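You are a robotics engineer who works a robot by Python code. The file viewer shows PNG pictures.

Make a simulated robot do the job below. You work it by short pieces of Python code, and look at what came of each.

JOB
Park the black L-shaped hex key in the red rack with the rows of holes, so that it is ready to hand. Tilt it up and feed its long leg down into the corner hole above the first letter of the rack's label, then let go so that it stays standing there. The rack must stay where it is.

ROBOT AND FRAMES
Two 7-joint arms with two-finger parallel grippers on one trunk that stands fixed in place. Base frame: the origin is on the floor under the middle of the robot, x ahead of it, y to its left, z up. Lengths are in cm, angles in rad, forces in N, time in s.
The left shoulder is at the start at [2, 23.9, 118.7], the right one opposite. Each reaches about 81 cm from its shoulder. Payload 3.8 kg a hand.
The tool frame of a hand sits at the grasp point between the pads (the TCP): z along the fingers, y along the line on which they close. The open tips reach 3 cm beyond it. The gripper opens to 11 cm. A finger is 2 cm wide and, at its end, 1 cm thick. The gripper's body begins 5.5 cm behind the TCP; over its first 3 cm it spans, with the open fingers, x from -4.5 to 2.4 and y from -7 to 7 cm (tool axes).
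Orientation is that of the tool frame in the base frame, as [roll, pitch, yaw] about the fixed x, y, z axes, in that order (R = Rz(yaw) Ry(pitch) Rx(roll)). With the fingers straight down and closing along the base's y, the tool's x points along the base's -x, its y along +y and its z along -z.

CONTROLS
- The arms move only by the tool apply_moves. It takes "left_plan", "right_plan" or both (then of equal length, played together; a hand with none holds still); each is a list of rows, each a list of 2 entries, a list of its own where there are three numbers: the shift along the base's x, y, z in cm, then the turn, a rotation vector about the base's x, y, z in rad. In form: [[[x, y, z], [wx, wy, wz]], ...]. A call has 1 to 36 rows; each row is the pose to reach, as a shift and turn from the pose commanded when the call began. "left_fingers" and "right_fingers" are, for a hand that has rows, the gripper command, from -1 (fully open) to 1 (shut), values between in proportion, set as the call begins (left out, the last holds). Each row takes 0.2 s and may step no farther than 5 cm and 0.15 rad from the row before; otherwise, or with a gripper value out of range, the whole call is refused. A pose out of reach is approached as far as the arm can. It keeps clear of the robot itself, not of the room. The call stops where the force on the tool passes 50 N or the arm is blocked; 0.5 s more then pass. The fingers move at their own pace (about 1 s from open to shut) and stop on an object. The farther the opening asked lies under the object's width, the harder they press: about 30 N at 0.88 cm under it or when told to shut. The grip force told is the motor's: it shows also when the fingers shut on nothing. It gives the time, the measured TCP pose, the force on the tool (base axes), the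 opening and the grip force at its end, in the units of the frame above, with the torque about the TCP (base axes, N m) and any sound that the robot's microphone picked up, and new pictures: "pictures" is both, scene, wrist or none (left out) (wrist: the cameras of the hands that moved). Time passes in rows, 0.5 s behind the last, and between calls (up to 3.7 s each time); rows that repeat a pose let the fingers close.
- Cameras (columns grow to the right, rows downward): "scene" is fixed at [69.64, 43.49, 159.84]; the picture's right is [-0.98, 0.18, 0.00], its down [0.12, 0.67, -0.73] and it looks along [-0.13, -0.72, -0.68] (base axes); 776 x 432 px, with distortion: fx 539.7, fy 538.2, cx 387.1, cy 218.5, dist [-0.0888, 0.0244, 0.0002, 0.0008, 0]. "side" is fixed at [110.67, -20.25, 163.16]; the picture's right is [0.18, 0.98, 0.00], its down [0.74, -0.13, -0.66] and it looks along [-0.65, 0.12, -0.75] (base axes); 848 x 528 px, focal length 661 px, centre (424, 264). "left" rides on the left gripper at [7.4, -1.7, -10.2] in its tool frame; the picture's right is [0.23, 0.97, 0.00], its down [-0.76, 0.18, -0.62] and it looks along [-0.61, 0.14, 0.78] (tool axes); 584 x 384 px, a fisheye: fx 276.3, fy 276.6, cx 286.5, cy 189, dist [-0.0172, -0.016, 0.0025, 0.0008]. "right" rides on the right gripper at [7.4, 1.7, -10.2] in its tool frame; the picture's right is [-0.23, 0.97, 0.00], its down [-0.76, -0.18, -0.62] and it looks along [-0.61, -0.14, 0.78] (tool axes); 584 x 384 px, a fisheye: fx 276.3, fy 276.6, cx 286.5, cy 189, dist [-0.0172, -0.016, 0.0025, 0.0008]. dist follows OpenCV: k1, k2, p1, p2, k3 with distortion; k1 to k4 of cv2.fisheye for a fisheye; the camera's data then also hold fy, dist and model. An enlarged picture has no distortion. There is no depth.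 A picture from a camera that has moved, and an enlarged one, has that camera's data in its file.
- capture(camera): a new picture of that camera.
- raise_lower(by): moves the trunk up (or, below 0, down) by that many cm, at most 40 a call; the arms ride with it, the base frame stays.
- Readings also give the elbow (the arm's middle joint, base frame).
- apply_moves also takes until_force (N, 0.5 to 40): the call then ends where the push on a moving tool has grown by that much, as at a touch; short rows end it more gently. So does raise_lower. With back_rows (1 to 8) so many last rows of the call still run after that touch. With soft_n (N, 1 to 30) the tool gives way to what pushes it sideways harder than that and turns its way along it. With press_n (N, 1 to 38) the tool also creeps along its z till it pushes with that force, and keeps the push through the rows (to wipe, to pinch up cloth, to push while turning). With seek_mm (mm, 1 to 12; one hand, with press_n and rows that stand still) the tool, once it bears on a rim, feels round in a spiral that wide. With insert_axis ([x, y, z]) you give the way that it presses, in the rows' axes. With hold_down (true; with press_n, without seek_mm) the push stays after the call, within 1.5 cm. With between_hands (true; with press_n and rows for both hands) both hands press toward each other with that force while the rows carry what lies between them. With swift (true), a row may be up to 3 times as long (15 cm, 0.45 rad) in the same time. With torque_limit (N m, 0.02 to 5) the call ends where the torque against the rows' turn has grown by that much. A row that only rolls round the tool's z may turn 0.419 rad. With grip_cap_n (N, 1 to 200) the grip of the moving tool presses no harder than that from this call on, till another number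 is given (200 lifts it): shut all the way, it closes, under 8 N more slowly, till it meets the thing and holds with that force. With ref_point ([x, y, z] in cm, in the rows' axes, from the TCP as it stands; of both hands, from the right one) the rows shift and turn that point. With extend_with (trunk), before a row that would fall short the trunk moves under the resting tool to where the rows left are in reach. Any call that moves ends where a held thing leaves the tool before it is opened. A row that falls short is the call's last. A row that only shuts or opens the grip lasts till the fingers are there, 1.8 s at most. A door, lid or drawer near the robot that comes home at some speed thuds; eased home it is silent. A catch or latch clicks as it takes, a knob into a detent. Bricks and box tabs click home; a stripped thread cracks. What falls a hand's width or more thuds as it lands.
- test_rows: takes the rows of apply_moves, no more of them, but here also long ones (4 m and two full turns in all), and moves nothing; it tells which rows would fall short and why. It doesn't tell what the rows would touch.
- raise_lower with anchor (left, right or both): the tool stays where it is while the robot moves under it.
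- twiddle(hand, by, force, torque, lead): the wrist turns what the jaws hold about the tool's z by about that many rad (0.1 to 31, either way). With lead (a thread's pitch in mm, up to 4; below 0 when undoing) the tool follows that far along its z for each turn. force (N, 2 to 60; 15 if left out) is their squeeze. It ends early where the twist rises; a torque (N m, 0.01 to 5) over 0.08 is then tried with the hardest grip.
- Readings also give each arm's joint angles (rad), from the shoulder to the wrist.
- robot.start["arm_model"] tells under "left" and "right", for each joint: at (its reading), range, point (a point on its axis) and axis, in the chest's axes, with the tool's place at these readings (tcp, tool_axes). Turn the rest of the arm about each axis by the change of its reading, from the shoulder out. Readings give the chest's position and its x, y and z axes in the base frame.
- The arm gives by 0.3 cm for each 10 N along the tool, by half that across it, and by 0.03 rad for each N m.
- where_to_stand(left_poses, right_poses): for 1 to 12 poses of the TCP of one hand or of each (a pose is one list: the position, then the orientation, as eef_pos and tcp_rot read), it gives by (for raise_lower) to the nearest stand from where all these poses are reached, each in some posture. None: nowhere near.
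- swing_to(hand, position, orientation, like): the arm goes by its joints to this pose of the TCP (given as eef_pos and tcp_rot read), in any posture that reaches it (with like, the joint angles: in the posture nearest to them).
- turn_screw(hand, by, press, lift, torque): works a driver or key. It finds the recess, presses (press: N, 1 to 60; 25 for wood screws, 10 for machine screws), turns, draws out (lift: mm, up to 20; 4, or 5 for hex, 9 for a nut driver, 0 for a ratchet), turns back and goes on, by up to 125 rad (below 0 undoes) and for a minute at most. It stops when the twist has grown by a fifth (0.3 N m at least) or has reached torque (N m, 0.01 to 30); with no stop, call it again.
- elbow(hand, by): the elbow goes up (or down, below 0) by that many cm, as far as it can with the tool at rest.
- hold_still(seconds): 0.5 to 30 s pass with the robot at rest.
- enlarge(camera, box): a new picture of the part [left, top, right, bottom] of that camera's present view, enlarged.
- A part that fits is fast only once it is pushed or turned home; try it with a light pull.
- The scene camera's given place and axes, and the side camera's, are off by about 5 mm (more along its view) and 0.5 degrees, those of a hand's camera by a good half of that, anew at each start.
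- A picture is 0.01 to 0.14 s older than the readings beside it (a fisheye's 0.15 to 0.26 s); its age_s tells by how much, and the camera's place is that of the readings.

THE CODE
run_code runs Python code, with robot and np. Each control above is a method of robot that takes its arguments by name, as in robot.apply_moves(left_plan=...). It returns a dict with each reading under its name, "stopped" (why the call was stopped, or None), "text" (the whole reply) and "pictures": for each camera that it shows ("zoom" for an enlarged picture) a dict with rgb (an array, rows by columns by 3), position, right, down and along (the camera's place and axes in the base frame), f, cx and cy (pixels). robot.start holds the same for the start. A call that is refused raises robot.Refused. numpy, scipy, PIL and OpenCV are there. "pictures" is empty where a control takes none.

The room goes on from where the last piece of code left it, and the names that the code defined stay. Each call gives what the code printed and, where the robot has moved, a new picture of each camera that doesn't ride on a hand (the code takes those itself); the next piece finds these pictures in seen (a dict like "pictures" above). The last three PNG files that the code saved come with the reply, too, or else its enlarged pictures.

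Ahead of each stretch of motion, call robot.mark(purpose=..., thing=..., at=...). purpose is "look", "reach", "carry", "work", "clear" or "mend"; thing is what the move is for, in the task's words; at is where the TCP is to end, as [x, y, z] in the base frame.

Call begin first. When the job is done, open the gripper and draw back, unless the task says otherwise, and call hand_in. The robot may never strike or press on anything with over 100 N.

Request:
begin()

```text
The code runs in /workdir/runs/start0.
t: 0.0
left_eef_pos: [47.47, 10.87, 122.39]
left_tcp_rot: [-3.141, 0.0, -3.141]
left_contact_force: [0.4, -0.4, -0.3]
left_moment: [-0.03, 0.01, 0.0]
left_opening: 11.0
left_grip_force: 0.0
left_joint angles: [1.897, 0.367, -1.344, 1.326, -1.339, 1.969, -2.1]
left_elbow: [31.23, 32.5, 129.21]
right_eef_pos: [38.94, -29.27, 111.53]
right_tcp_rot: [-3.141, 0.0, 3.141]
right_contact_force: [0.1, -0.2, -0.7]
right_moment: [0.01, 0.02, -0.03]
right_opening: 10.99
right_grip_force: 0.0
right_joint angles: [1.489, 1.019, -1.08, 1.974, -1.44, 1.972, -2.171]
right_elbow: [21.17, -50.08, 118.44]
trunk travel left (down, up): [-28.3, 28.7]
chest position: [-0.02, 0.03, 118.64]
chest axes: [[1.0, -0.0002, 0.0], [0.0002, 1.0, 0.0], [0.0, 0.0, 1.0]]
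at 0 s; pictures: scene, side
```

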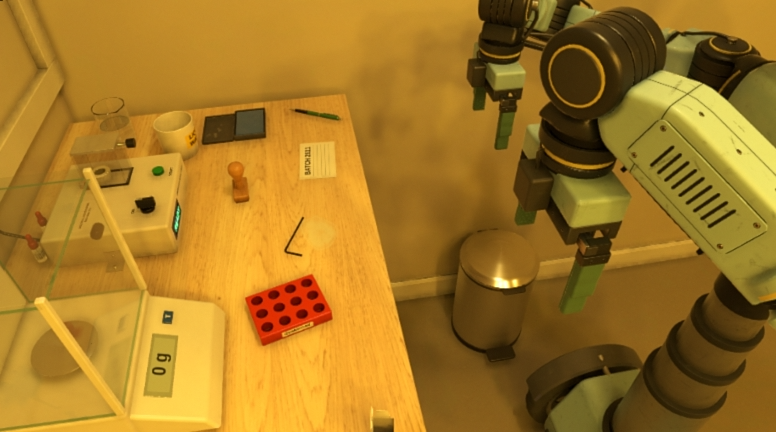

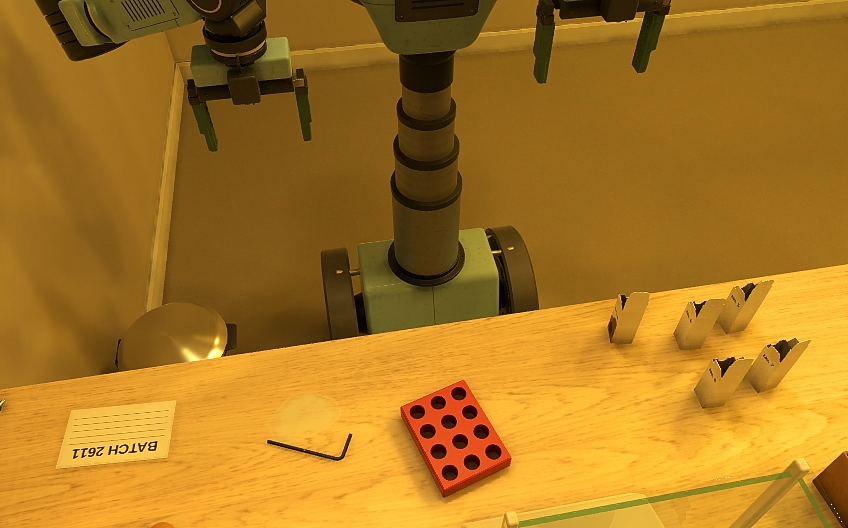

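```python
from PIL import Image
import cv2
print(robot.start.keys())
print(robot.start['arm_model'])
print({k:v for k,v in robot.start['pictures']['scene'].items() if k!='rgb'})
z1=robot.enlarge(camera='scene',box=[230,260,350,350])
z2=robot.enlarge(camera='side',box=[385,370,530,505])
z3=robot.enlarge(camera='side',box=[255,410,375,480])
for z in (z1,z2,z3):
    print({k:(v if k!='rgb' else v.shape) for k,v in z['pictures']['zoom'].items()})
```

```text
dict_keys(['stopped', 'text', 't', 'left_eef_pos', 'left_tcp_rot', 'left_contact_force', 'left_moment', 'left_opening', 'left_grip_force', 'left_joint angles', 'left_elbow', 'right_eef_pos', 'right_tcp_rot', 'right_contact_force', 'right_moment', 'right_opening', 'right_grip_force', 'right_joint angles', 'right_elbow', 'trunk travel left (down, up)', 'chest position', 'chest axes', 'pictures', 'arm_model'])
{'left': {'at': [1.89752, 0.36669, -1.34373, 1.3261, -1.33884, 1.96943, -2.09946], 'range': [[-1.15192, 2.96706], [-0.40143, 2.56563], [-2.56563, 2.56563], [0.03491, 2.51327], [-2.86234, 2.86234], [-2.00713, 2.00713], [-3.00197, 3.00197]], 'point': [[2.0, 16.98, 0.0], [2.0, 23.88, 0.0], [10.55, 27.35, 2.9], [31.27, 32.75, 10.62], [38.05, 26.85, 14.94], [47.46, 10.75, 22.8], [47.46, 10.75, 17.3]], 'axis': [[0.0, -1.0, 0.0], [-0.3209, 0.0, 0.9471], [-0.8842, -0.3585, -0.2995], [0.3891, -0.2102, -0.8969], [-0.4651, 0.7956, -0.3882], [0.8633, 0.5046, -0.0001], [0.0, 0.0001, 1.0]], 'slides': [False, False, False, False, False, False, False], 'tcp': [47.46, 10.75, 3.8], 'tool_axes': [[-1.0, -0.0002, 0.0], [-0.0002, 1.0, -0.0001], [0.0, -0.0001, -1.0]]}, 'right': {'at': [1.48842, 1.02014, -1.08071, 1.97432, -1.43972, 1.97257, -2.17032], 'range': [[-1.15192, 2.96706], [-0.40143, 2.56563], [-2.56563, 2.56563], [0.03491, 2.51327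], [-2.86234, 2.86234], [-2.00713, 2.00713], [-3.00197, 3.00197]], 'point': [[2.0, -16.98, 0.0], [2.0, -23.88, 0.0], [7.04, -32.12, -0.42], [21.14, -49.99, -0.18], [28.43, -44.54, 3.9], [38.95, -29.18, 11.83], [38.95, -29.18, 6.33]], 'axis': [[0.0, -1.0, 0.0], [-0.0822, 0.0, -0.9966], [0.5215, -0.8522, -0.043], [-0.3273, -0.2463, 0.9123], [0.5199, 0.7592, 0.3915], [-0.825, 0.5651, -0.0001], [0.0004, 0.0003, -1.0]], 'slides': [False, False, False, False, False, False, False], 'tcp': [38.96, -29.17, -7.17], 'tool_axes': [[-1.0, 0.001, -0.0004], [0.001, 1.0, 0.0003], [0.0004, 0.0003, -1.0]]}}
{'position': array([ 69.64,  43.49, 159.84]), 'right': array([-0.9839,  0.1785,  0.    ]), 'down': array([ 0.122 ,  0.6728, -0.7297]), 'along': array([-0.1302, -0.718 , -0.6837]), 'f': 539.7, 'cx': 387.1, 'cy': 218.5, 'fy': 538.2, 'dist': array([-0.0888,  0.0244,  0.0002,  0.0008,  0.    ]), 'model': 'radial', 'age_s': 0.13}
{'position': array([ 69.64,  43.49, 159.84]), 'right': array([-0.9839,  0.1785,  0.    ]), 'down': array([ 0.122 ,  0.6728, -0.7297]), 'along': array([-0.1302, -0.718 , -0.6837]), 'f': 2559.7, 'cx': 853.7, 'cy': -197.7, 'age_s': 0.13, 'rgb': (436, 776, 3)}
{'position': array([110.67, -20.25, 163.16]), 'right': array([0.1778, 0.9841, 0.    ]), 'down': array([ 0.7403, -0.1338, -0.6588]), 'along': array([-0.6483,  0.1172, -0.7523]), 'f': 2586.4, 'cx': 293.0, 'cy': -414.6, 'age_s': 0.111, 'rgb': (528, 848, 3)}
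{'position': array([110.67, -20.25, 163.16]), 'right': array([0.1778, 0.9841, 0.    ]), 'down': array([ 0.7403, -0.1338, -0.6588]), 'along': array([-0.6483,  0.1172, -0.7523]), 'f': 4673.2, 'cx': 1194.3, 'cy': -1015.1, 'age_s': 0.111, 'rgb': (528, 848, 3)}
at 0 s; pictures: 002_zoom.png, 003_zoom.png, 004_zoom.png
```

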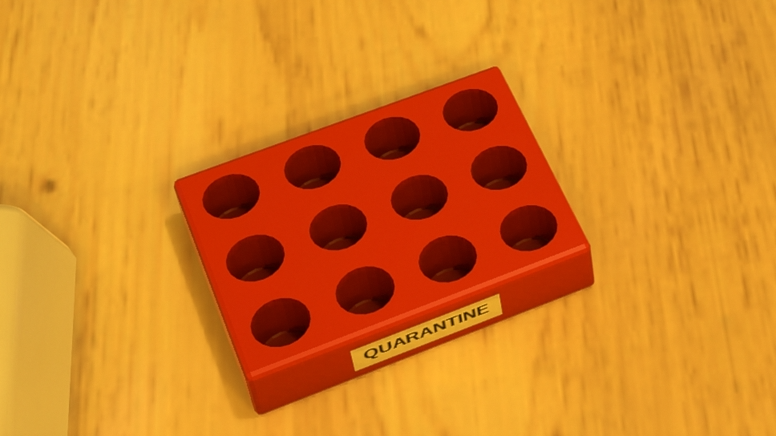

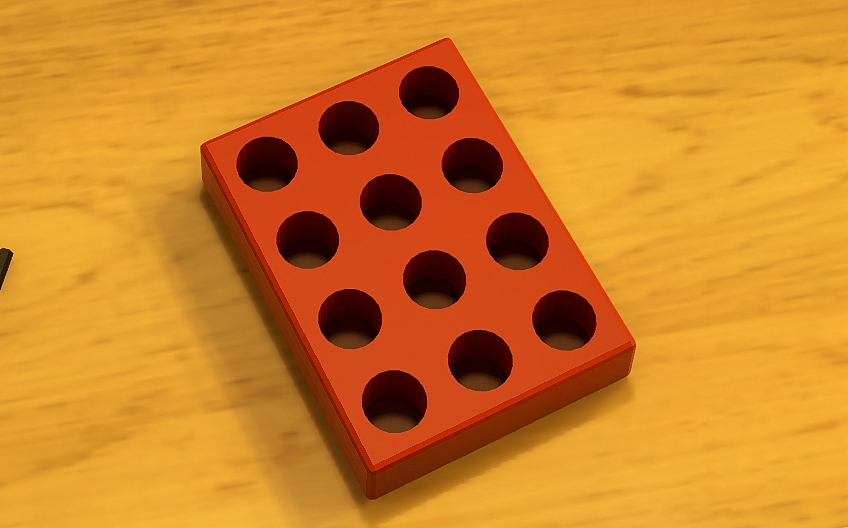

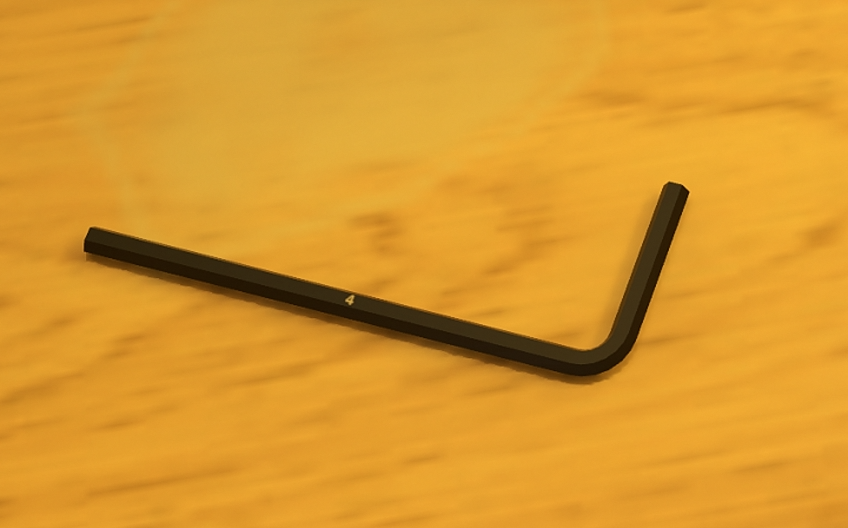

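```python
z4=robot.enlarge(camera='scene',box=[255,205,345,267])
Z=[z['pictures']['zoom'] for z in (z1,z2,z3,z4)]
def ray(c,uv):
    u,v=uv
    if c.get('model') is not None and 'dist' in c:
        K=np.array([[c['f'],0,c['cx']],[0,c.get('fy',c['f']),c['cy']],[0,0,1.]])
        p=np.array([[[u,v]]],float)
        if len(c['dist'])==4: xy=cv2.fisheye.undistortPoints(p,K,np.array(c['dist'],float))[0,0]
        else: xy=cv2.undistortPoints(p,K,np.array(c['dist'],float))[0,0]
    else: xy=((u-c['cx'])/c['f'],(v-c['cy'])/c['f'])
    d=np.array(c['right'])*xy[0]+np.array(c['down'])*xy[1]+np.array(c['along'])
    return np.array(c['position'],float),d/np.linalg.norm(d)
def tri(*rs):
    A=np.zeros((3,3));b=np.zeros(3)
    for o,d in rs:
        M=np.eye(3)-np.outer(d,d);A+=M;b+=M@o
    p=np.linalg.solve(A,b)
    return p,[np.linalg.norm(np.cross(p-o,d)) for o,d in rs]
def onz(r,z):
    o,d=r;return o+d*(z-o[2])/d[2]
def proj(c,P):
    q=np.array(P,float)-c['position'];x,y,z=q@c['right'],q@c['down'],q@c['along']
    if c.get('model') is not None and 'dist' in c:
        K=np.array([[c['f'],0,c['cx']],[0,c.get('fy',c['f']),c['cy']],[0,0,1.]])
        p=np.array([[[x,y,z]]],float)
        if len(c['dist'])==4: return cv2.fisheye.projectPoints(p,np.zeros(3),np.zeros(3),K,np.array(c['dist'],float))[0][0,0]
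        return cv2.projectPoints(p,np.zeros(3),np.zeros(3),K,np.array(c['dist'],float))[0][0,0]
    return np.array([c['cx']+c['f']*x/z,c['cy']+c['f']*y/z])
np.set_printoptions(precision=3,suppress=True)
hs=[(280,322),(365,290),(447,258),(528,228),(255,257),(338,227),(419,197),(498,167),(231,196),(312,166),(392,138),(470,110)]
hd=[(564,320),(517,240),(472,165),(429,92),(480,360),(434,279),(390,202),(348,127),(394,401),(350,318),(307,239),(267,164)]
H=[]
for a,b in zip(hs,hd):
    p,e=tri(ray(Z[0],a),ray(Z[1],b));H.append(p);print(p,np.array(e))
```

```text
[79.048 -6.624 92.623] [0.139 0.139]
[76.352 -7.375 92.635] [0.134 0.134]
[73.702 -8.144 92.656] [0.142 0.142]
[71.02  -8.888 92.651] [0.133 0.133]
[79.803 -9.306 92.634] [0.149 0.149]
[ 77.12  -10.063  92.615] [0.137 0.137]
[ 74.45 -10.83  92.61] [0.137 0.137]
[ 71.779 -11.587  92.66 ] [0.128 0.128]
[ 80.557 -11.981  92.605] [0.145 0.145]
[ 77.888 -12.733  92.651] [0.145 0.145]
[ 75.2   -13.5    92.615] [0.134 0.134]
[ 72.536 -14.248  92.613] [0.145 0.145]
at 0 s; pictures: 005_zoom.png
```

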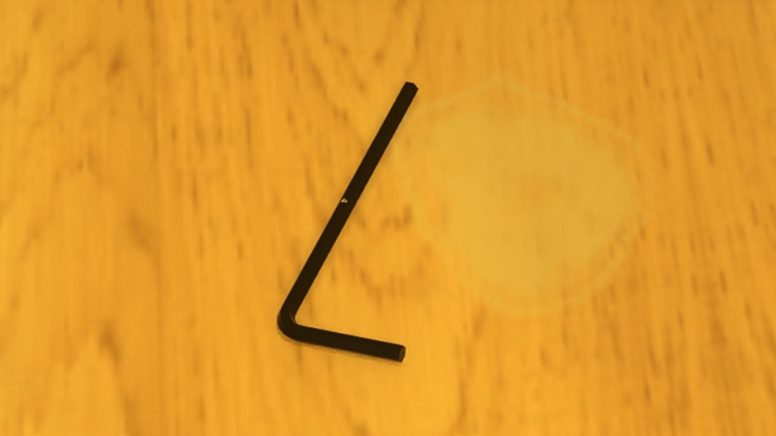

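```python
for n,a,b in [('long',(412,87),(89,240)),('4',(344.5,201),(350,300)),('short',(402,353),(677,189)),('bend',(286,326),(612,357))]:
    print(n,*tri(ray(Z[3],a),ray(Z[2],b)))
for n,a,b in [('c top',(250,378),(635,346)),('c bot',(258,414),(631,375)),('c2 top',(175,182),(371,471)),('c3',(497,67),(202,146)),('c4',(590,245),(449,38))]:
    print(n,*tri(ray(Z[0],a),ray(Z[1],b)))
print(onz(ray(Z[1],(532,320)),92.62),onz(ray(Z[1],(596.5,320)),92.62))
z5=robot.enlarge(camera='side',box=[475,435,515,470])
z6=robot.enlarge(camera='scene',box=[250,312,290,348])
z7=robot.enlarge(camera='scene',box=[0,150,450,432])
```

```text
long [ 72.094 -32.182  90.591] [np.float64(0.18936476671077448), np.float64(0.18936476671078048)]
4 [ 74.087 -27.913  90.816] [np.float64(0.16248329746942006), np.float64(0.16248329746943221)]
short [ 72.975 -22.391  90.647] [np.float64(0.1653916345974973), np.float64(0.16539163459749223)]
bend [ 75.795 -23.762  90.726] [np.float64(0.17636482784891383), np.float64(0.1763648278489077)]
c top [80.065 -4.786 92.433] [np.float64(0.18439826777812499), np.float64(0.18439826777812593)]
c bot [80.114 -4.728 90.561] [np.float64(0.18348273402330653), np.float64(0.18348273402332346)]
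c2 top [ 82.397 -13.011  92.487] [np.float64(0.13616864972864548), np.float64(0.13616864972866882)]
c3 [ 71.499 -16.096  92.5  ] [np.float64(0.16546803683931896), np.float64(0.16546803683933559)]
c4 [69.145 -7.867 92.568] [np.float64(0.1863814321632146), np.float64(0.18638143216320494)]
[79.012 -7.475 92.62 ] [79.345 -5.632 92.62 ]
at 0 s; pictures: 006_zoom.png, 007_zoom.png, 008_zoom.png
```

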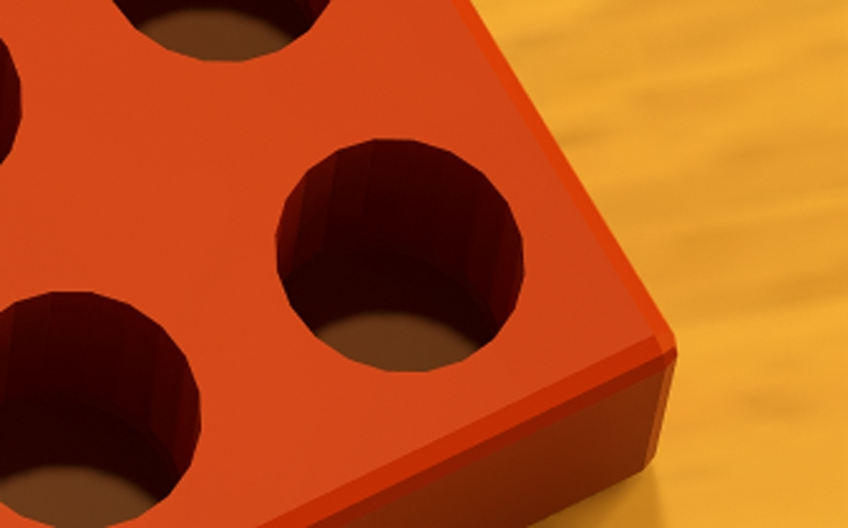

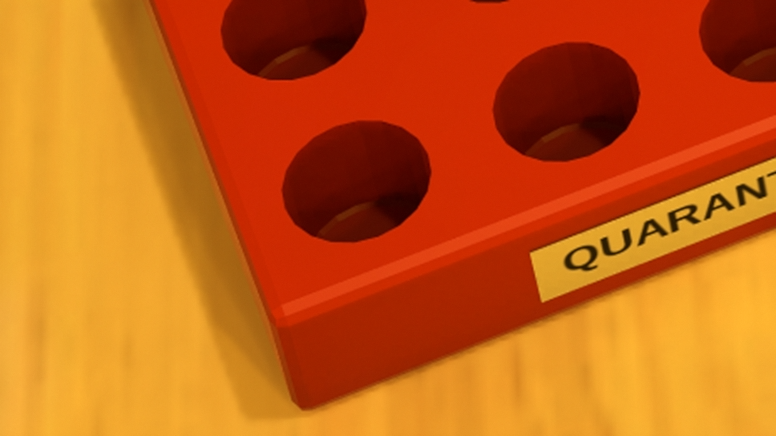

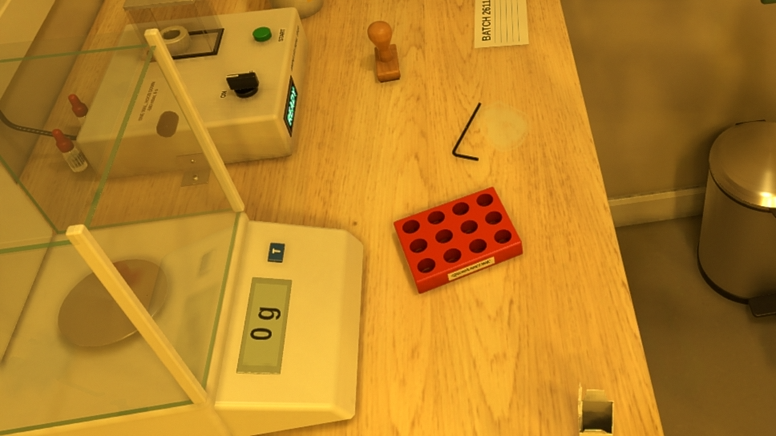

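```python
from scipy.spatial.transform import Rotation as Rot
c5=z5['pictures']['zoom'];c6=z6['pictures']['zoom']
ims=[]
for c,uv in ((c5,(400,255)),(c6,(356.5,181))):
    ctr=onz(ray(c,uv),92.62);print(ctr)
    im=(255*(c['rgb']/255.)**0.5).astype(np.uint8).copy()
    for dz,col in ((0,(0,255,0)),(1.6,(0,255,255)),(1.9,(255,255,255)),(2.2,(0,0,255))):
        for a in np.linspace(0,2*np.pi,48,endpoint=False):
            p=proj(c,ctr+[0.93*np.cos(a),0.93*np.sin(a),-dz]);cv2.circle(im,(int(round(p[0])),int(round(p[1]))),1,col,-1)
    ims.append(im)
Image.fromarray(np.hstack([ims[0][60:496,200:600],ims[1][:,160:560]])).resize((1600,872)).save('hole.png')
a=robot.enlarge(camera='scene',box=[500,190,640,325])['pictures']['zoom']
b=robot.enlarge(camera='side',box=[175,50,325,160])['pictures']['zoom']
Image.fromarray(np.vstack([a['rgb'],b['rgb'][:,36:812]])).save('fing.png')
w=robot.capture(camera='right')['pictures']['right']
Image.fromarray(w['rgb']).save('w.png')
print({k:v for k,v in w.items() if k!='rgb'})
zk=90.68
for c,pts in ((Z[2],[(89,240),(560,359),(677,189),(627,325)]),(Z[3],[(412,87),(291,305),(402,353),(310,335)])):
    P=[onz(ray(c,p),zk) for p in pts]
    u=P[0]-P[1];u/=np.linalg.norm(u);v=P[3]-P[2];v/=np.linalg.norm(v)
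    s=np.linalg.lstsq(np.c_[u,-v],P[2]-P[0],rcond=None)[0]
    print(u,v,u@v,s,P[0]+u*s[0])
```

```text
[79.189 -6.549 92.62 ]
[78.92  -6.708 92.62 ]
{'position': array([ 31.65, -27.45, 121.59]), 'right': array([ 0.227,  0.974, -0.   ]), 'down': array([ 0.761, -0.177,  0.624]), 'along': array([ 0.607, -0.142, -0.782]), 'f': 276.3, 'cx': 286.5, 'cy': 189.0, 'fy': 276.6, 'dist': array([-0.017, -0.016,  0.003,  0.001]), 'model': 'fisheye', 'age_s': 0.223}
[-0.42  -0.907  0.   ] [ 0.905 -0.425  0.   ] 0.004979369898987849 [-9.182  3.353] [ 76.191 -23.735  90.68 ]
[-0.424 -0.905  0.   ] [ 0.908 -0.419  0.   ] -0.0058073583440773815 [-9.241  3.333] [ 75.874 -23.902  90.68 ]
at 0 s; pictures: hole.png, fing.png, w.png
```

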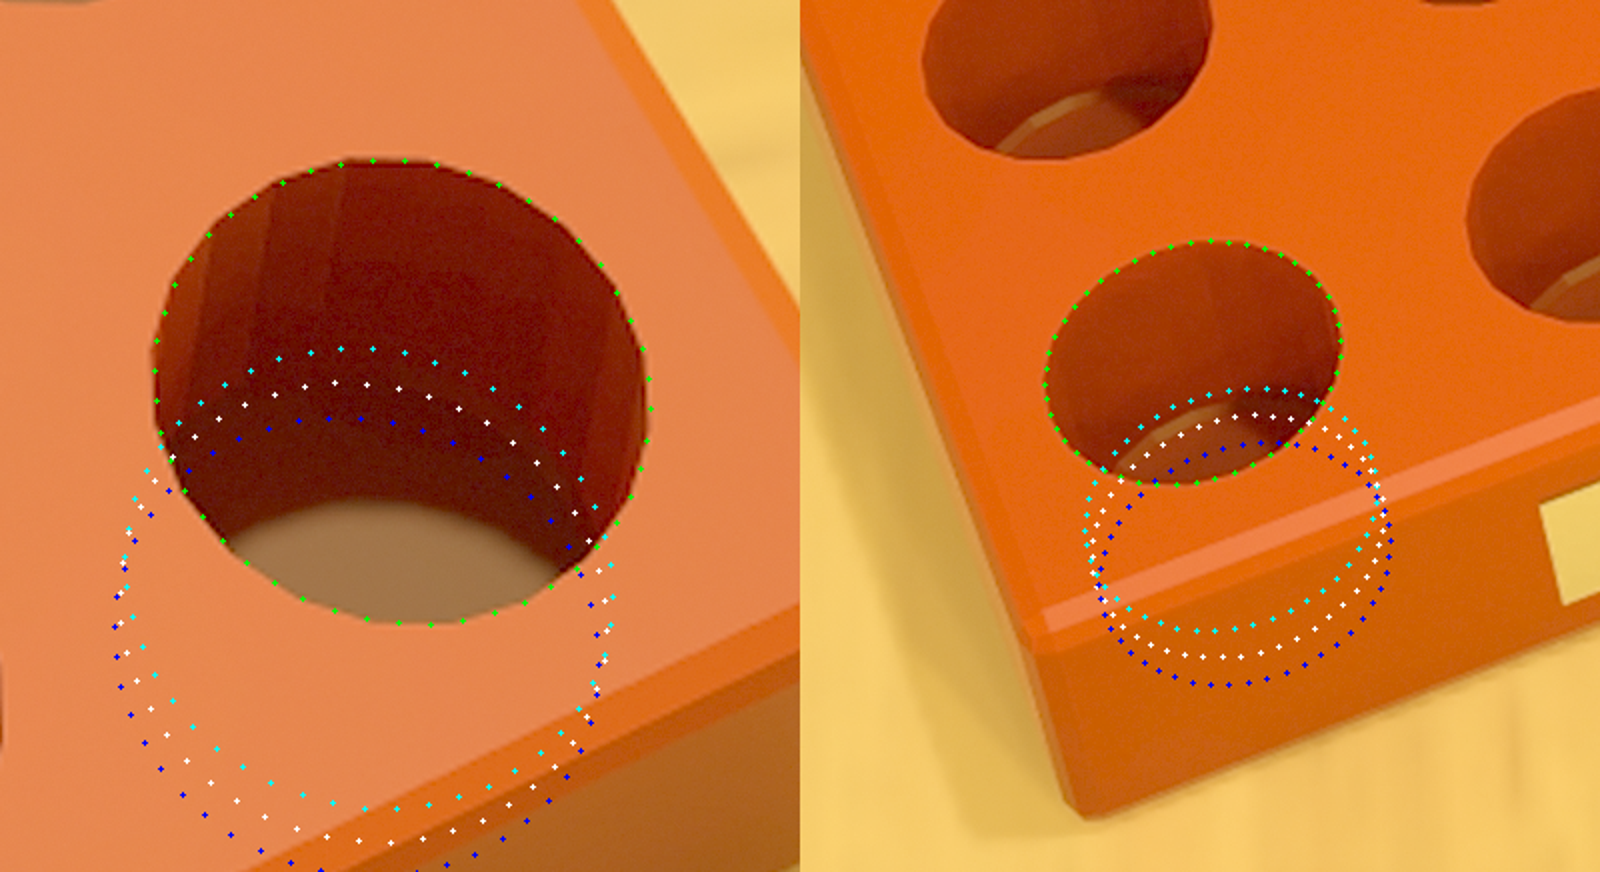

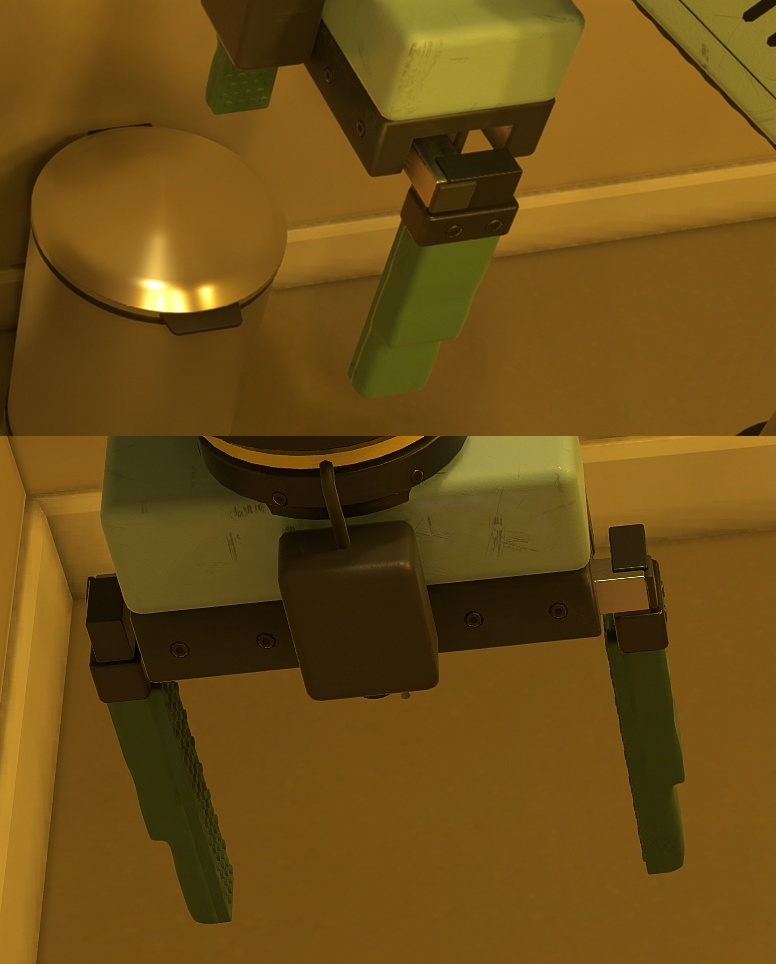

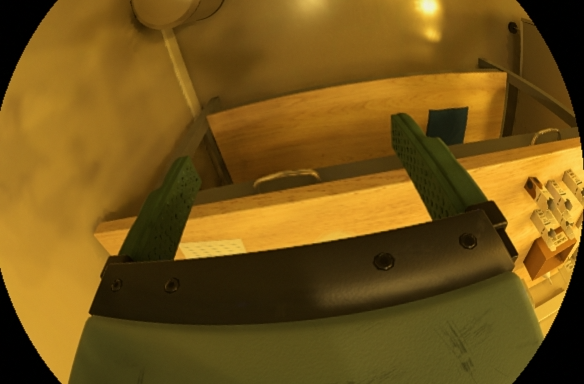

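```python
ez=np.array([0,0,1.])
B=np.array([76.03,-23.82,90.65]);v=np.array([0.9065,-0.422,0]);v/=np.linalg.norm(v);u=np.cross(v,ez)
print(u)
def Rg(t):
    z=np.sin(t)*v-np.cos(t)*ez;y=-u;return np.c_[np.cross(y,z),y,z]
def pose(p,R): return [float(x) for x in p]+[float(x) for x in Rot.from_matrix(R).as_euler('xyz')]
HQ=np.array([79.05,-6.63,92.62])
for td in (0,28,32,35,38,42,46):
    R=Rg(np.radians(td));C=B-1.9*v-0.2*ez;p=C-3*R[:,2]-R[:,0]
    r=robot.where_to_stand(right_poses=[pose(p,R)])
    print(td,p,p-19*R[:,2],r['text'])
R=Rg(np.radians(38));C=B-1.9*v-0.2*ez;p=C-3*R[:,2]-R[:,0]
Rup=Rot.from_rotvec(v*np.pi/2).as_matrix();print(Rup@u)
for yaw in (-50,-40,-25,-10,0,10,20):
    Q=Rot.from_euler('z',yaw,degrees=True).as_matrix()@Rup
    B2=HQ+ez*(9.2-1.8)-0.6*Q@v
    p2=B2+Q@(p-B);R2=Q@R
    print(yaw,p2,R2[:,2],robot.where_to_stand(right_poses=[pose(p,R),pose(p2,R2),pose(p2+4*ez,R2)])['text'])
```

```text
[-0.422 -0.907  0.   ]
0 [ 75.214 -23.44   93.45 ] [ 75.214 -23.44  112.45 ] by: None
28 [ 73.831 -22.796  93.568] [ 65.744 -19.032 110.344] by: None
32 [ 73.635 -22.705  93.524] [ 64.507 -18.456 109.637] by: None
35 [ 73.49  -22.638  93.481] [ 63.61  -18.038 109.045] by: None
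38 [ 73.347 -22.571  93.43 ] [ 62.743 -17.634 108.402] by: None
42 [ 73.161 -22.485  93.349] [ 61.636 -17.119 107.468] by: None
46 [ 72.981 -22.401  93.253] [ 60.59  -16.632 106.452] by: -10.0
[-0.  0. -1.]
-50 [ 75.442  -3.914 100.02 ] [ 0.921 -0.39  -0.   ] by: None
-40 [ 75.025  -4.582 100.02 ] [ 0.975 -0.224 -0.   ] by: None
-25 [ 74.632  -5.693 100.02 ] [ 0.999  0.036 -0.   ] by: None
-10 [ 74.54   -6.869 100.02 ] [ 0.956  0.293 -0.   ] by: None
0 [ 74.65   -7.648 100.02 ] [ 0.891  0.455 -0.   ] by: None
10 [ 74.894  -8.397 100.02 ] [ 0.798  0.602 -0.   ] by: None
20 [ 75.264  -9.091 100.02 ] [ 0.682  0.732 -0.   ] by: None
at 0 s; pictures: scene, side
```

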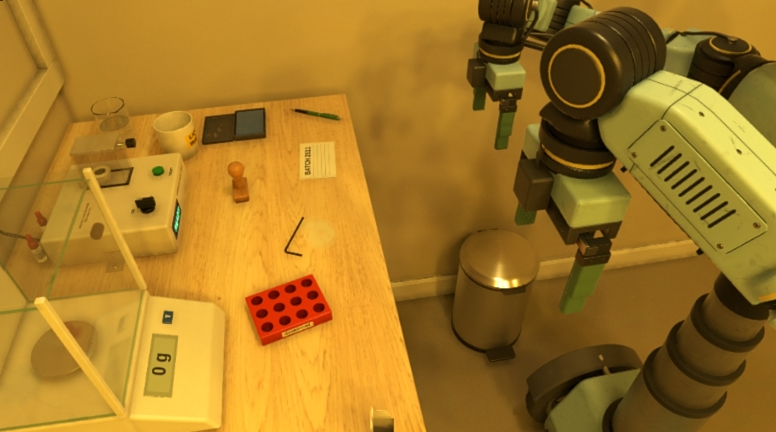

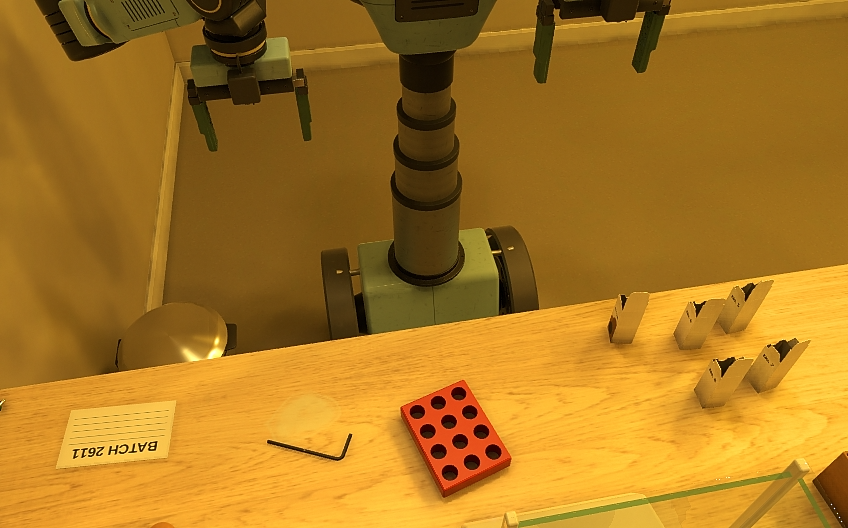

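```python
AM=robot.start['arm_model']['right']
def fk(q,pts=False):
    R=np.eye(3);t=np.zeros(3);P=[]
    for i in range(7):
        a=np.array(AM['axis'][i]);a=a/np.linalg.norm(a);p=np.array(AM['point'][i])
        P.append(R@p+t)
        Ri=Rot.from_rotvec(a*(q[i]-AM['at'][i])).as_matrix()
        t=R@(p-Ri@p)+t;R=R@Ri
    out=(R@np.array(AM['tcp'])+t,R@np.array(AM['tool_axes']).T)
    return out+(np.array(P),) if pts else out
for e in (0.035,0.2,0.3,0.4,0.5,0.6,0.8,1.0):
    q=list(AM['at']);q[3]=e;P=fk(q,True)[2];print(e,np.linalg.norm(P[5]-P[1]))
def getpose(r): return np.array(r['right_eef_pos'],float),Rot.from_euler('xyz',r['right_tcp_rot']).as_matrix()
p0,R0=getpose(robot.start)
def row(p,R,pa,Ra): return [[float(x) for x in p-pa],[float(x) for x in Rot.from_matrix(R@Ra.T).as_rotvec()]]
for td in (35,38,40,42,44,46):
    R=Rg(np.radians(td));C=B-1.9*v-0.2*ez;p=C-3*R[:,2]-R[:,0]
    print(td,robot.test_rows(right_plan=[row(p+16*ez,R,p0,R0),row(p+11*ez,R,p0,R0)])['text'])
R=Rg(np.radians(44));C=B-1.9*v-0.2*ez;p=C-3*R[:,2]-R[:,0]
for yaw in (-50,-40,-25,-10,0,10,20,40):
    Q=Rot.from_euler('z',yaw,degrees=True).as_matrix()@Rup
    B2=HQ+ez*(9.2-1.8)-0.6*Q@v
    p2=B2+Q@(p-B);R2=Q@R
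    print(yaw,p2,R2[:,2],robot.test_rows(right_plan=[row(p+16*ez,R,p0,R0),row(p+11*ez,R,p0,R0),row(p+16*ez,R,p0,R0),row(p2+15*ez,R2,p0,R0),row(p2+11*ez,R2,p0,R0)])['text'])
```

```text
0.035 62.094441378185564
0.2 62.28181057441729
0.3 62.18946148827871
0.4 61.94191650749121
0.5 61.53979732415419
0.6 60.98411393505484
0.8 59.41802084404665
1.0 57.25937038123173
35 every row is in reach
38 every row is in reach
40 every row is in reach
42 every row is in reach
44 every row is in reach
46 every row is in reach
-50 [ 75.486  -3.586 100.02 ] [ 0.875 -0.484 -0.   ] right hand would fall short: row 4, 5 (row 4: the arm is stretched; short by 1.7 cm and 0.14 rad; no clear posture reaches the last pose from here; with extend_with the robot looks for a place from which the rows are in reach)
-40 [ 75.011  -4.251 100.02 ] [ 0.946 -0.325 -0.   ] every row is in reach
-25 [ 74.533  -5.378 100.02 ] [ 0.998 -0.069 -0.   ] every row is in reach
-10 [ 74.363  -6.589 100.02 ] [ 0.982  0.191 -0.   ] right hand would fall short: row 4, 5 (row 4: joint 5 at its end (1 is at the shoulder); short by 2.7 cm and 0.244 rad; another posture of the arm reaches the last pose; with extend_with the robot looks for a place from which the rows are in reach)
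0 [ 74.427  -7.404 100.02 ] [ 0.933  0.359 -0.   ] every row is in reach
10 [ 74.631  -8.195 100.02 ] [ 0.857  0.516 -0.   ] every row is in reach
20 [ 74.97   -8.938 100.02 ] [ 0.754  0.657 -0.   ] every row is in reach
40 [ 76.006 -10.194 100.02 ] [ 0.484  0.875 -0.   ] right hand would fall short: row 4, 5 (row 4: the arm is stretched; short by 4.3 cm and 0.524 rad; no clear posture reaches the last pose from here; with extend_with the robot looks for a place from which the rows are in reach)
at 0 s; pictures: scene, side
```

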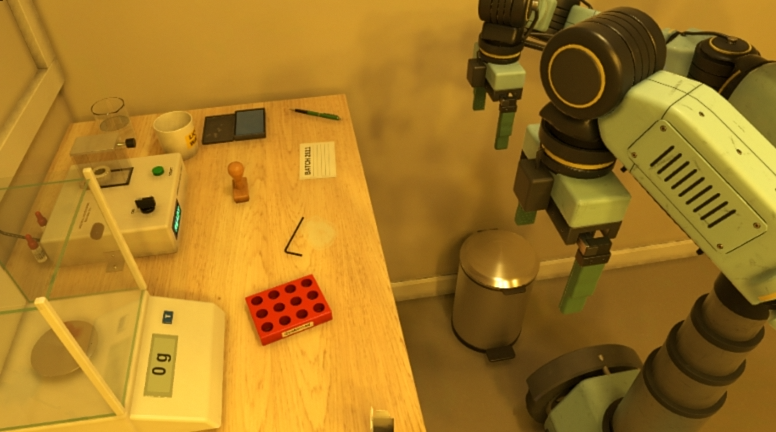

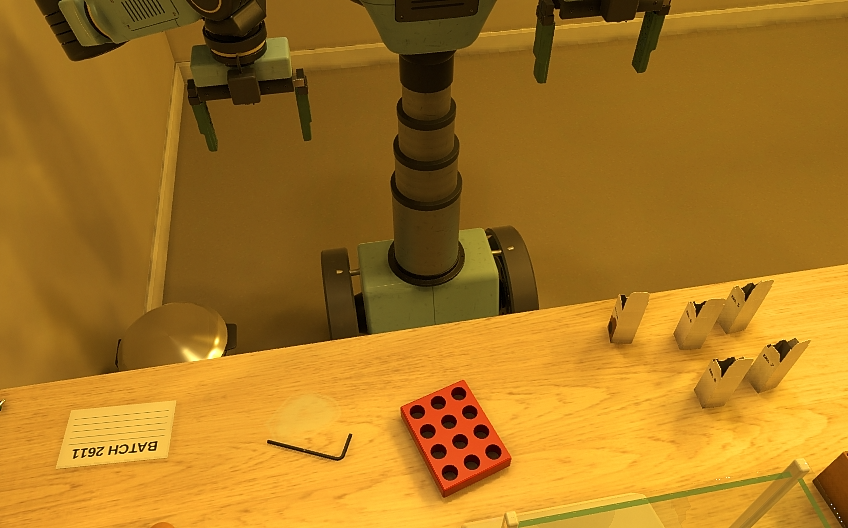

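```python
def fing(o): return float(1-2*o/11)
def ease(n):
    s=np.arange(1,n+1)/n;return s*s*(3-2*s)
def slerp(Ra,Rb,s): return Rot.from_rotvec(s*Rot.from_matrix(Rb@Ra.T).as_rotvec()).as_matrix()@Ra
RG=Rg(np.radians(42));C=B-1.9*v-0.2*ez;pG=C-3*RG[:,2]-RG[:,0]
pH=pG+1.8*ez
robot.mark(purpose='reach',thing='black L-shaped hex key',at=[float(x) for x in pH])
r=robot.raise_lower(by=-12.0)
print(r['text'])
pa,Ra=getpose(r)
rows=[]
for s in ease(15):
    p=pa+(pH-pa)*s;p[2]=pa[2]+(pH[2]-pa[2])*s**4
    rows.append(row(p,slerp(Ra,RG,s),pa,Ra))
tr=robot.test_rows(right_plan=rows)['text'];print(tr)
if 'every row' in tr:
    r=robot.apply_moves(right_plan=rows,right_fingers=fing(2.6),pictures='wrist')
    print(r['text'],pH)
    Image.fromarray(r['pictures']['right']['rgb']).resize((1168,768)).save('w.png')
```

```text
t: 2.0
left_eef_pos: [47.37, 10.78, 110.63]
left_tcp_rot: [-3.141, 0.0, -3.141]
left_contact_force: [0.3, -0.5, 0.8]
left_moment: [0.0, -0.01, 0.01]
left_opening: 11.0
left_grip_force: 0.1
left_joint angles: [1.897, 0.367, -1.34, 1.326, -1.34, 1.972, -2.1]
left_elbow: [31.57, 32.7, 117.29]
right_eef_pos: [38.96, -29.3, 99.59]
right_tcp_rot: [3.14, 0.002, 3.141]
right_contact_force: [-0.5, 0.0, 0.1]
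right_moment: [0.03, 0.01, 0.01]
right_opening: 10.99
right_grip_force: 0.0
right_joint angles: [1.491, 1.019, -1.082, 1.974, -1.438, 1.972, -2.169]
right_elbow: [21.18, -49.76, 106.56]
trunk travel left (down, up): [-16.3, 40.7]
chest position: [-0.12, -0.06, 106.59]
chest axes: [[1.0, 0.0, 0.0001], [0.0, 1.0, 0.0], [-0.0001, 0.0, 1.0]]
every row is in reach
t: 5.3
left_eef_pos: [47.44, 10.86, 110.45]
left_tcp_rot: [-3.141, 0.0, -3.141]
left_contact_force: [-0.1, -0.5, 0.1]
left_moment: [0.02, 0.03, 0.01]
left_opening: 11.0
left_grip_force: 0.1
left_joint angles: [1.901, 0.367, -1.346, 1.326, -1.337, 1.969, -2.1]
left_elbow: [31.48, 32.69, 117.17]
right_eef_pos: [73.17, -22.27, 95.12]
right_tcp_rot: [-3.141, 0.725, 2.703]
right_contact_force: [-0.5, -0.1, -0.4]
right_moment: [0.04, -0.02, -0.02]
right_opening: 2.55
right_grip_force: 0.1
right_joint angles: [1.593, 0.227, -1.503, 0.716, -2.215, 1.213, -2.122]
right_elbow: [34.31, -28.74, 107.45]
right joints allow a turn about the tool's z of: [5.236, -0.873]
trunk travel left (down, up): [-16.3, 40.7]
chest position: [0.14, -0.02, 106.55]
chest axes: [[1.0, 0.0, -0.0001], [0.0, 1.0, 0.0], [0.0001, 0.0, 1.0]] [ 73.161 -22.485  95.149]
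at 5 s; pictures: scene, side, w.png
```

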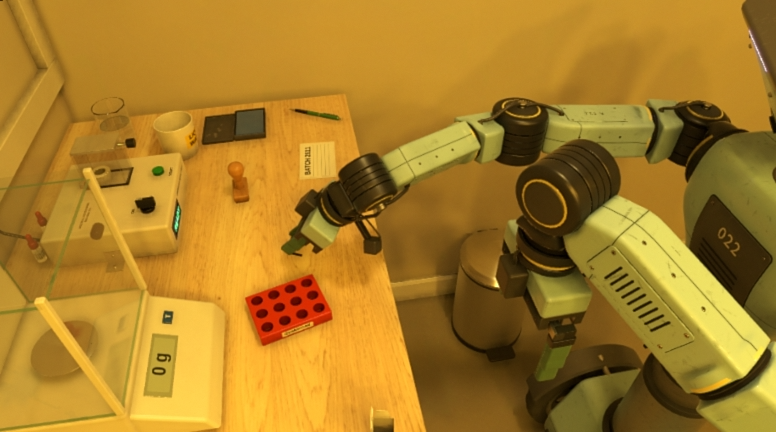

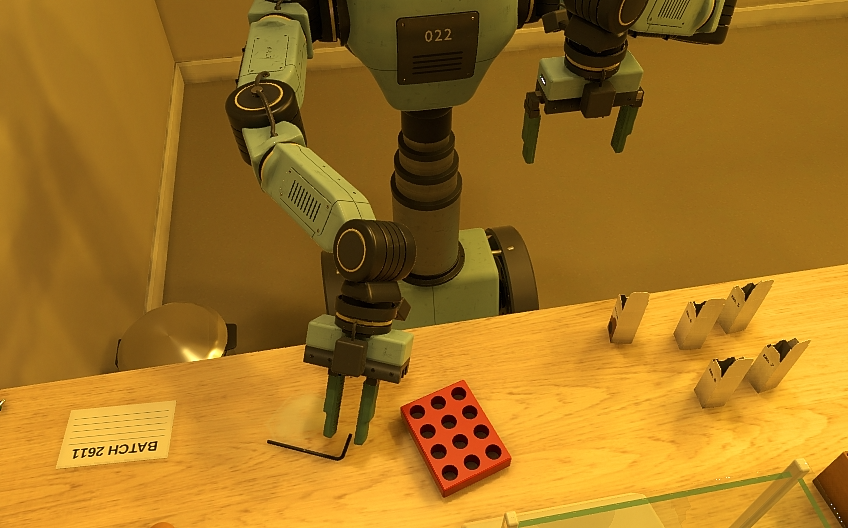

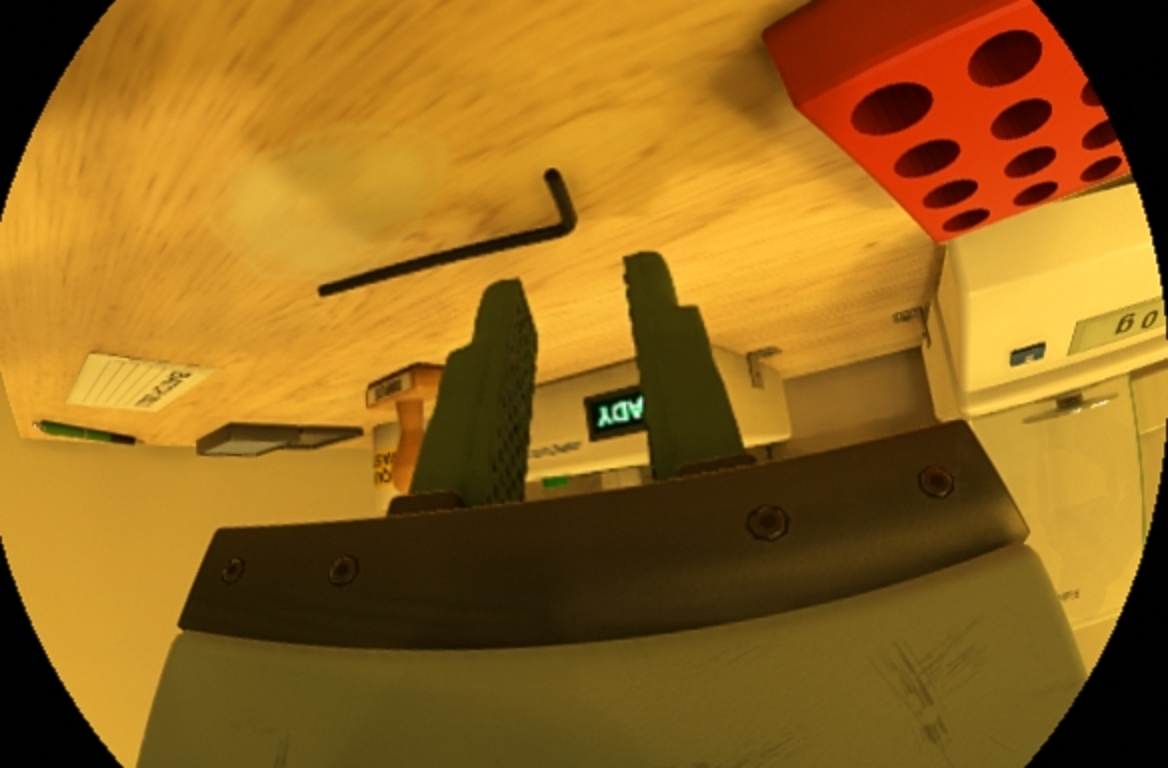

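```python
def zoom(cam,box): return robot.enlarge(camera=cam,box=[int(b) for b in box])['pictures']['zoom']
def save(c,name,pts=(),g=0.7):
    im=(255*(c['rgb']/255.)**g).astype(np.uint8).copy()
    for P in pts:
        p=proj(c,P);cv2.circle(im,(int(round(p[0])),int(round(p[1]))),2,(0,255,255),-1)
    Image.fromarray(im).save(name)
def tips(r):
    p,R=getpose(r);o=r['right_opening']/2
    return [p+R@np.array([x,y,3]) for x in(-1,1) for y in(-o,o)]
keypts=[B,B+9.2*u,B-3.34*v]
za=zoom('side',[290,385,410,470]);zb=zoom('scene',[260,215,340,270]);zc=zoom('right',[140,60,370,210])
for c,n in((za,'a.png'),(zb,'b.png'),(zc,'c.png')): save(c,n,tips(r)+keypts)
```

```text
at 5 s; pictures: a.png, b.png, c.png
```

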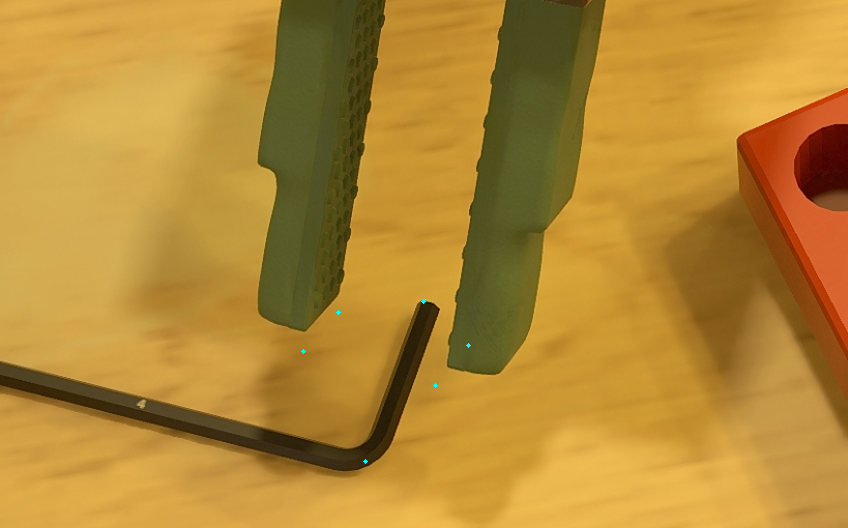

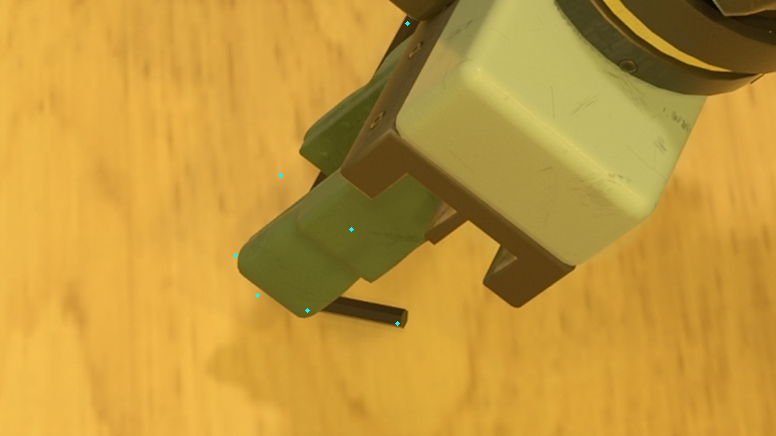

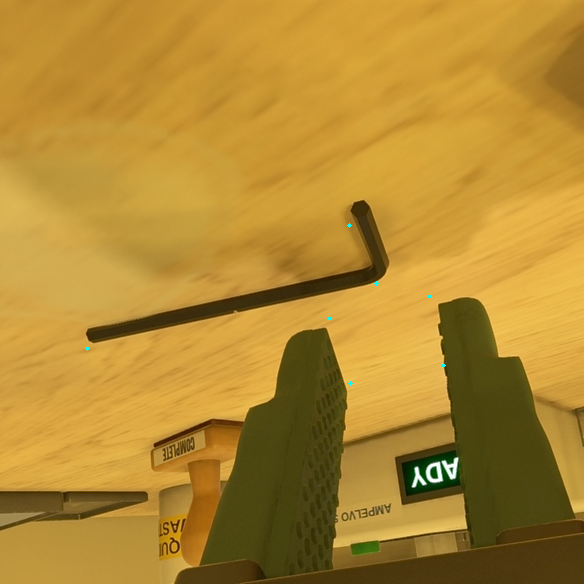

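```python
from scipy.optimize import least_squares
wv=r['pictures']['right'];r_hover=r
obs=[] # (camera name, picture, point name, uv, sigma px)
for i,(a,b) in enumerate(zip(hs,hd)):
    obs+=[('scene',Z[0],'h%d'%i,a,1.),('side',Z[1],'h%d'%i,b,1.)]
for n,a,b in [('long',(412,87),(89,240)),('4',(344.5,201),(350,300)),('short',(402,353),(677,189)),('bend',(286,326),(612,357))]:
    obs+=[('scene',Z[3],n,a,2.5),('side',Z[2],n,b,2.5)]
for n,a in [('long',(89,335)),('4',(235,311.5)),('short',(360,209)),('bend',(378,272))]: obs.append(('right',zc,n,a,2.))
for i,a in {11:(892,109),10:(927,158),9:(950,193),8:(967,219),7:(1005,58),6:(1021,119),5:(1030,161),4:(1035,193)}.items():
    obs.append(('right',wv,'h%d'%i,(a[0]/2-.25,a[1]/2-.25),.8))
ph,Rh=getpose(r);o=r['right_opening']/2+0.1
known={'f1':(ph+Rh@[-0.9,-o,2.95],.1),'f2':(ph+Rh@[-0.9,o,2.95],.1),'f3':(ph+Rh@[0.9,-o,2.95],.1),'f4':(ph+Rh@[0.9,o,2.95],.1),'f5':(ph+Rh@[0,o+0.8,2.95],.1)}
obs+=[('side',za,'f1',(305,330),2),('side',za,'f2',(447,367),2),('right',zc,'f3',(325,328),2),('right',zc,'f4',(439,303),2),('scene',zb,'f5',(269,293),3)]
CN=['scene','side','right'];SG={'scene':(.4,.006),'side':(.4,.006),'right':(.22,.004)}
def fix(c,e):
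    A=np.c_[c['right'],c['down'],c['along']];A2=A@Rot.from_rotvec(e[3:]).as_matrix()
    d=dict(c);d['position']=np.array(c['position'])+A@e[:3];d['right'],d['down'],d['along']=A2.T;return d
def bundle(obs,known):
    names=sorted({o[2] for o in obs})
    x0=[known[n][0] if n in known else tri(*[ray(o[1],o[3]) for o in obs if o[2]==n])[0] for n in names]
    def res(x):
        E=dict(zip(CN,x[:18].reshape(3,6)));P=dict(zip(names,x[18:].reshape(-1,3)));out=[]
        for cn,c,n,uv,s in obs: out+=list((proj(fix(c,E[cn]),P[n])-uv)/s)
        for cn in CN: out+=list(E[cn][:3]/SG[cn][0])+list(E[cn][3:]/SG[cn][1])
        for n in known: out+=list((P[n]-known[n][0])/known[n][1])
        hz=np.array([P['h%d'%i][2] for i in range(12)]);out+=list((hz-hz.mean())/.02)
        return np.array(out)
    s=least_squares(res,np.r_[np.zeros(18),np.ravel(x0)],x_scale='jac')
    return dict(zip(CN,s.x[:18].reshape(3,6))),dict(zip(names,s.x[18:].reshape(-1,3))),s
E,PT,s=bundle(obs,known)
print(s.cost,np.abs(s.fun).max(),E)
for n in PT: print(n,PT[n])
```

```text
6.56536115065466 1.5925664595493692 {'scene': array([ 0.012,  0.106, -0.168, -0.004, -0.003,  0.001]), 'side': array([-0.011,  0.092, -0.041, -0.002,  0.001,  0.002]), 'right': array([-0.102, -0.097,  0.35 ,  0.002, -0.   , -0.002])}
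4 [ 74.32  -27.902  90.406]
bend [ 76.014 -23.77   90.271]
f1 [ 74.952 -24.564  93.512]
f2 [ 76.137 -22.088  93.505]
f3 [ 73.704 -24.141  92.355]
f4 [ 74.911 -21.594  92.329]
f5 [ 75.868 -21.114  92.893]
h0 [79.295 -6.557 92.193]
h1 [76.585 -7.309 92.195]
h10 [ 75.427 -13.45   92.192]
h11 [ 72.751 -14.194  92.189]
h2 [73.92  -8.082 92.198]
h3 [71.227 -8.826 92.197]
h4 [80.054 -9.255 92.198]
h5 [ 77.359 -10.009  92.193]
h6 [ 74.679 -10.773  92.192]
h7 [ 71.98  -11.535  92.196]
h8 [ 80.81  -11.928  92.195]
h9 [ 78.121 -12.692  92.198]
long [ 72.309 -32.188  90.143]
short [ 73.208 -22.351  90.217]
at 5 s; pictures: none, as the robot has not moved
```

```python
B=np.array([76.26,-23.79,90.21])
C=B-1.9*v-0.2*ez;pG=C-3*Rh[:,2]-Rh[:,0]
d=pG-ph;print(d)
robot.mark(purpose='reach',thing='black L-shaped hex key',at=[float(x) for x in pG])
def L(a): return [float(x) for x in a]
rows=[[L((d+0.3*ez)*s),[0,0,0]] for s in (.22,.46,.7,.88,1.)]+[[L(d+(0.3-0.07*k)*ez),[0,0,0]] for k in range(1,11)]
r=robot.apply_moves(right_plan=rows,until_force=2.5)
def show(r):
    print('stopped:',r['stopped'],'t',r['t'])
    for k in r:
        if k.startswith('right') or 'sound' in k or 'mean' in k: print(k,r[k])
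show(r)
zc=zoom('right',[240,90,340,190]);zb=zoom('scene',[270,232,320,266])
save(fix(zc,E['right']),'c.png',tips(r));save(fix(zb,E['scene']),'b.png',tips(r))
```

```text
[ 0.245 -0.19  -2.201]
stopped: stopped in row 13 (right hand): the force on the tool changed by as much as was asked; the commanded pose now lies on the row's line, as far along as the tool got t 8.4
right_eef_pos [73.46, -22.66, 92.79]
right_tcp_rot [-3.141, 0.729, 2.702]
right_contact_force [0.3, -0.6, 0.7]
right_moment [0.0, 0.01, 0.04]
right_opening 2.54
right_grip_force 0.1
right_joint angles [1.56, 0.22, -1.513, 0.689, -2.225, 1.169, -2.115]
right_elbow [34.04, -27.98, 106.3]
right joints allow a turn about the tool's z of [5.236, -0.873]
at 8 s; pictures: scene, side, c.png, b.png
```

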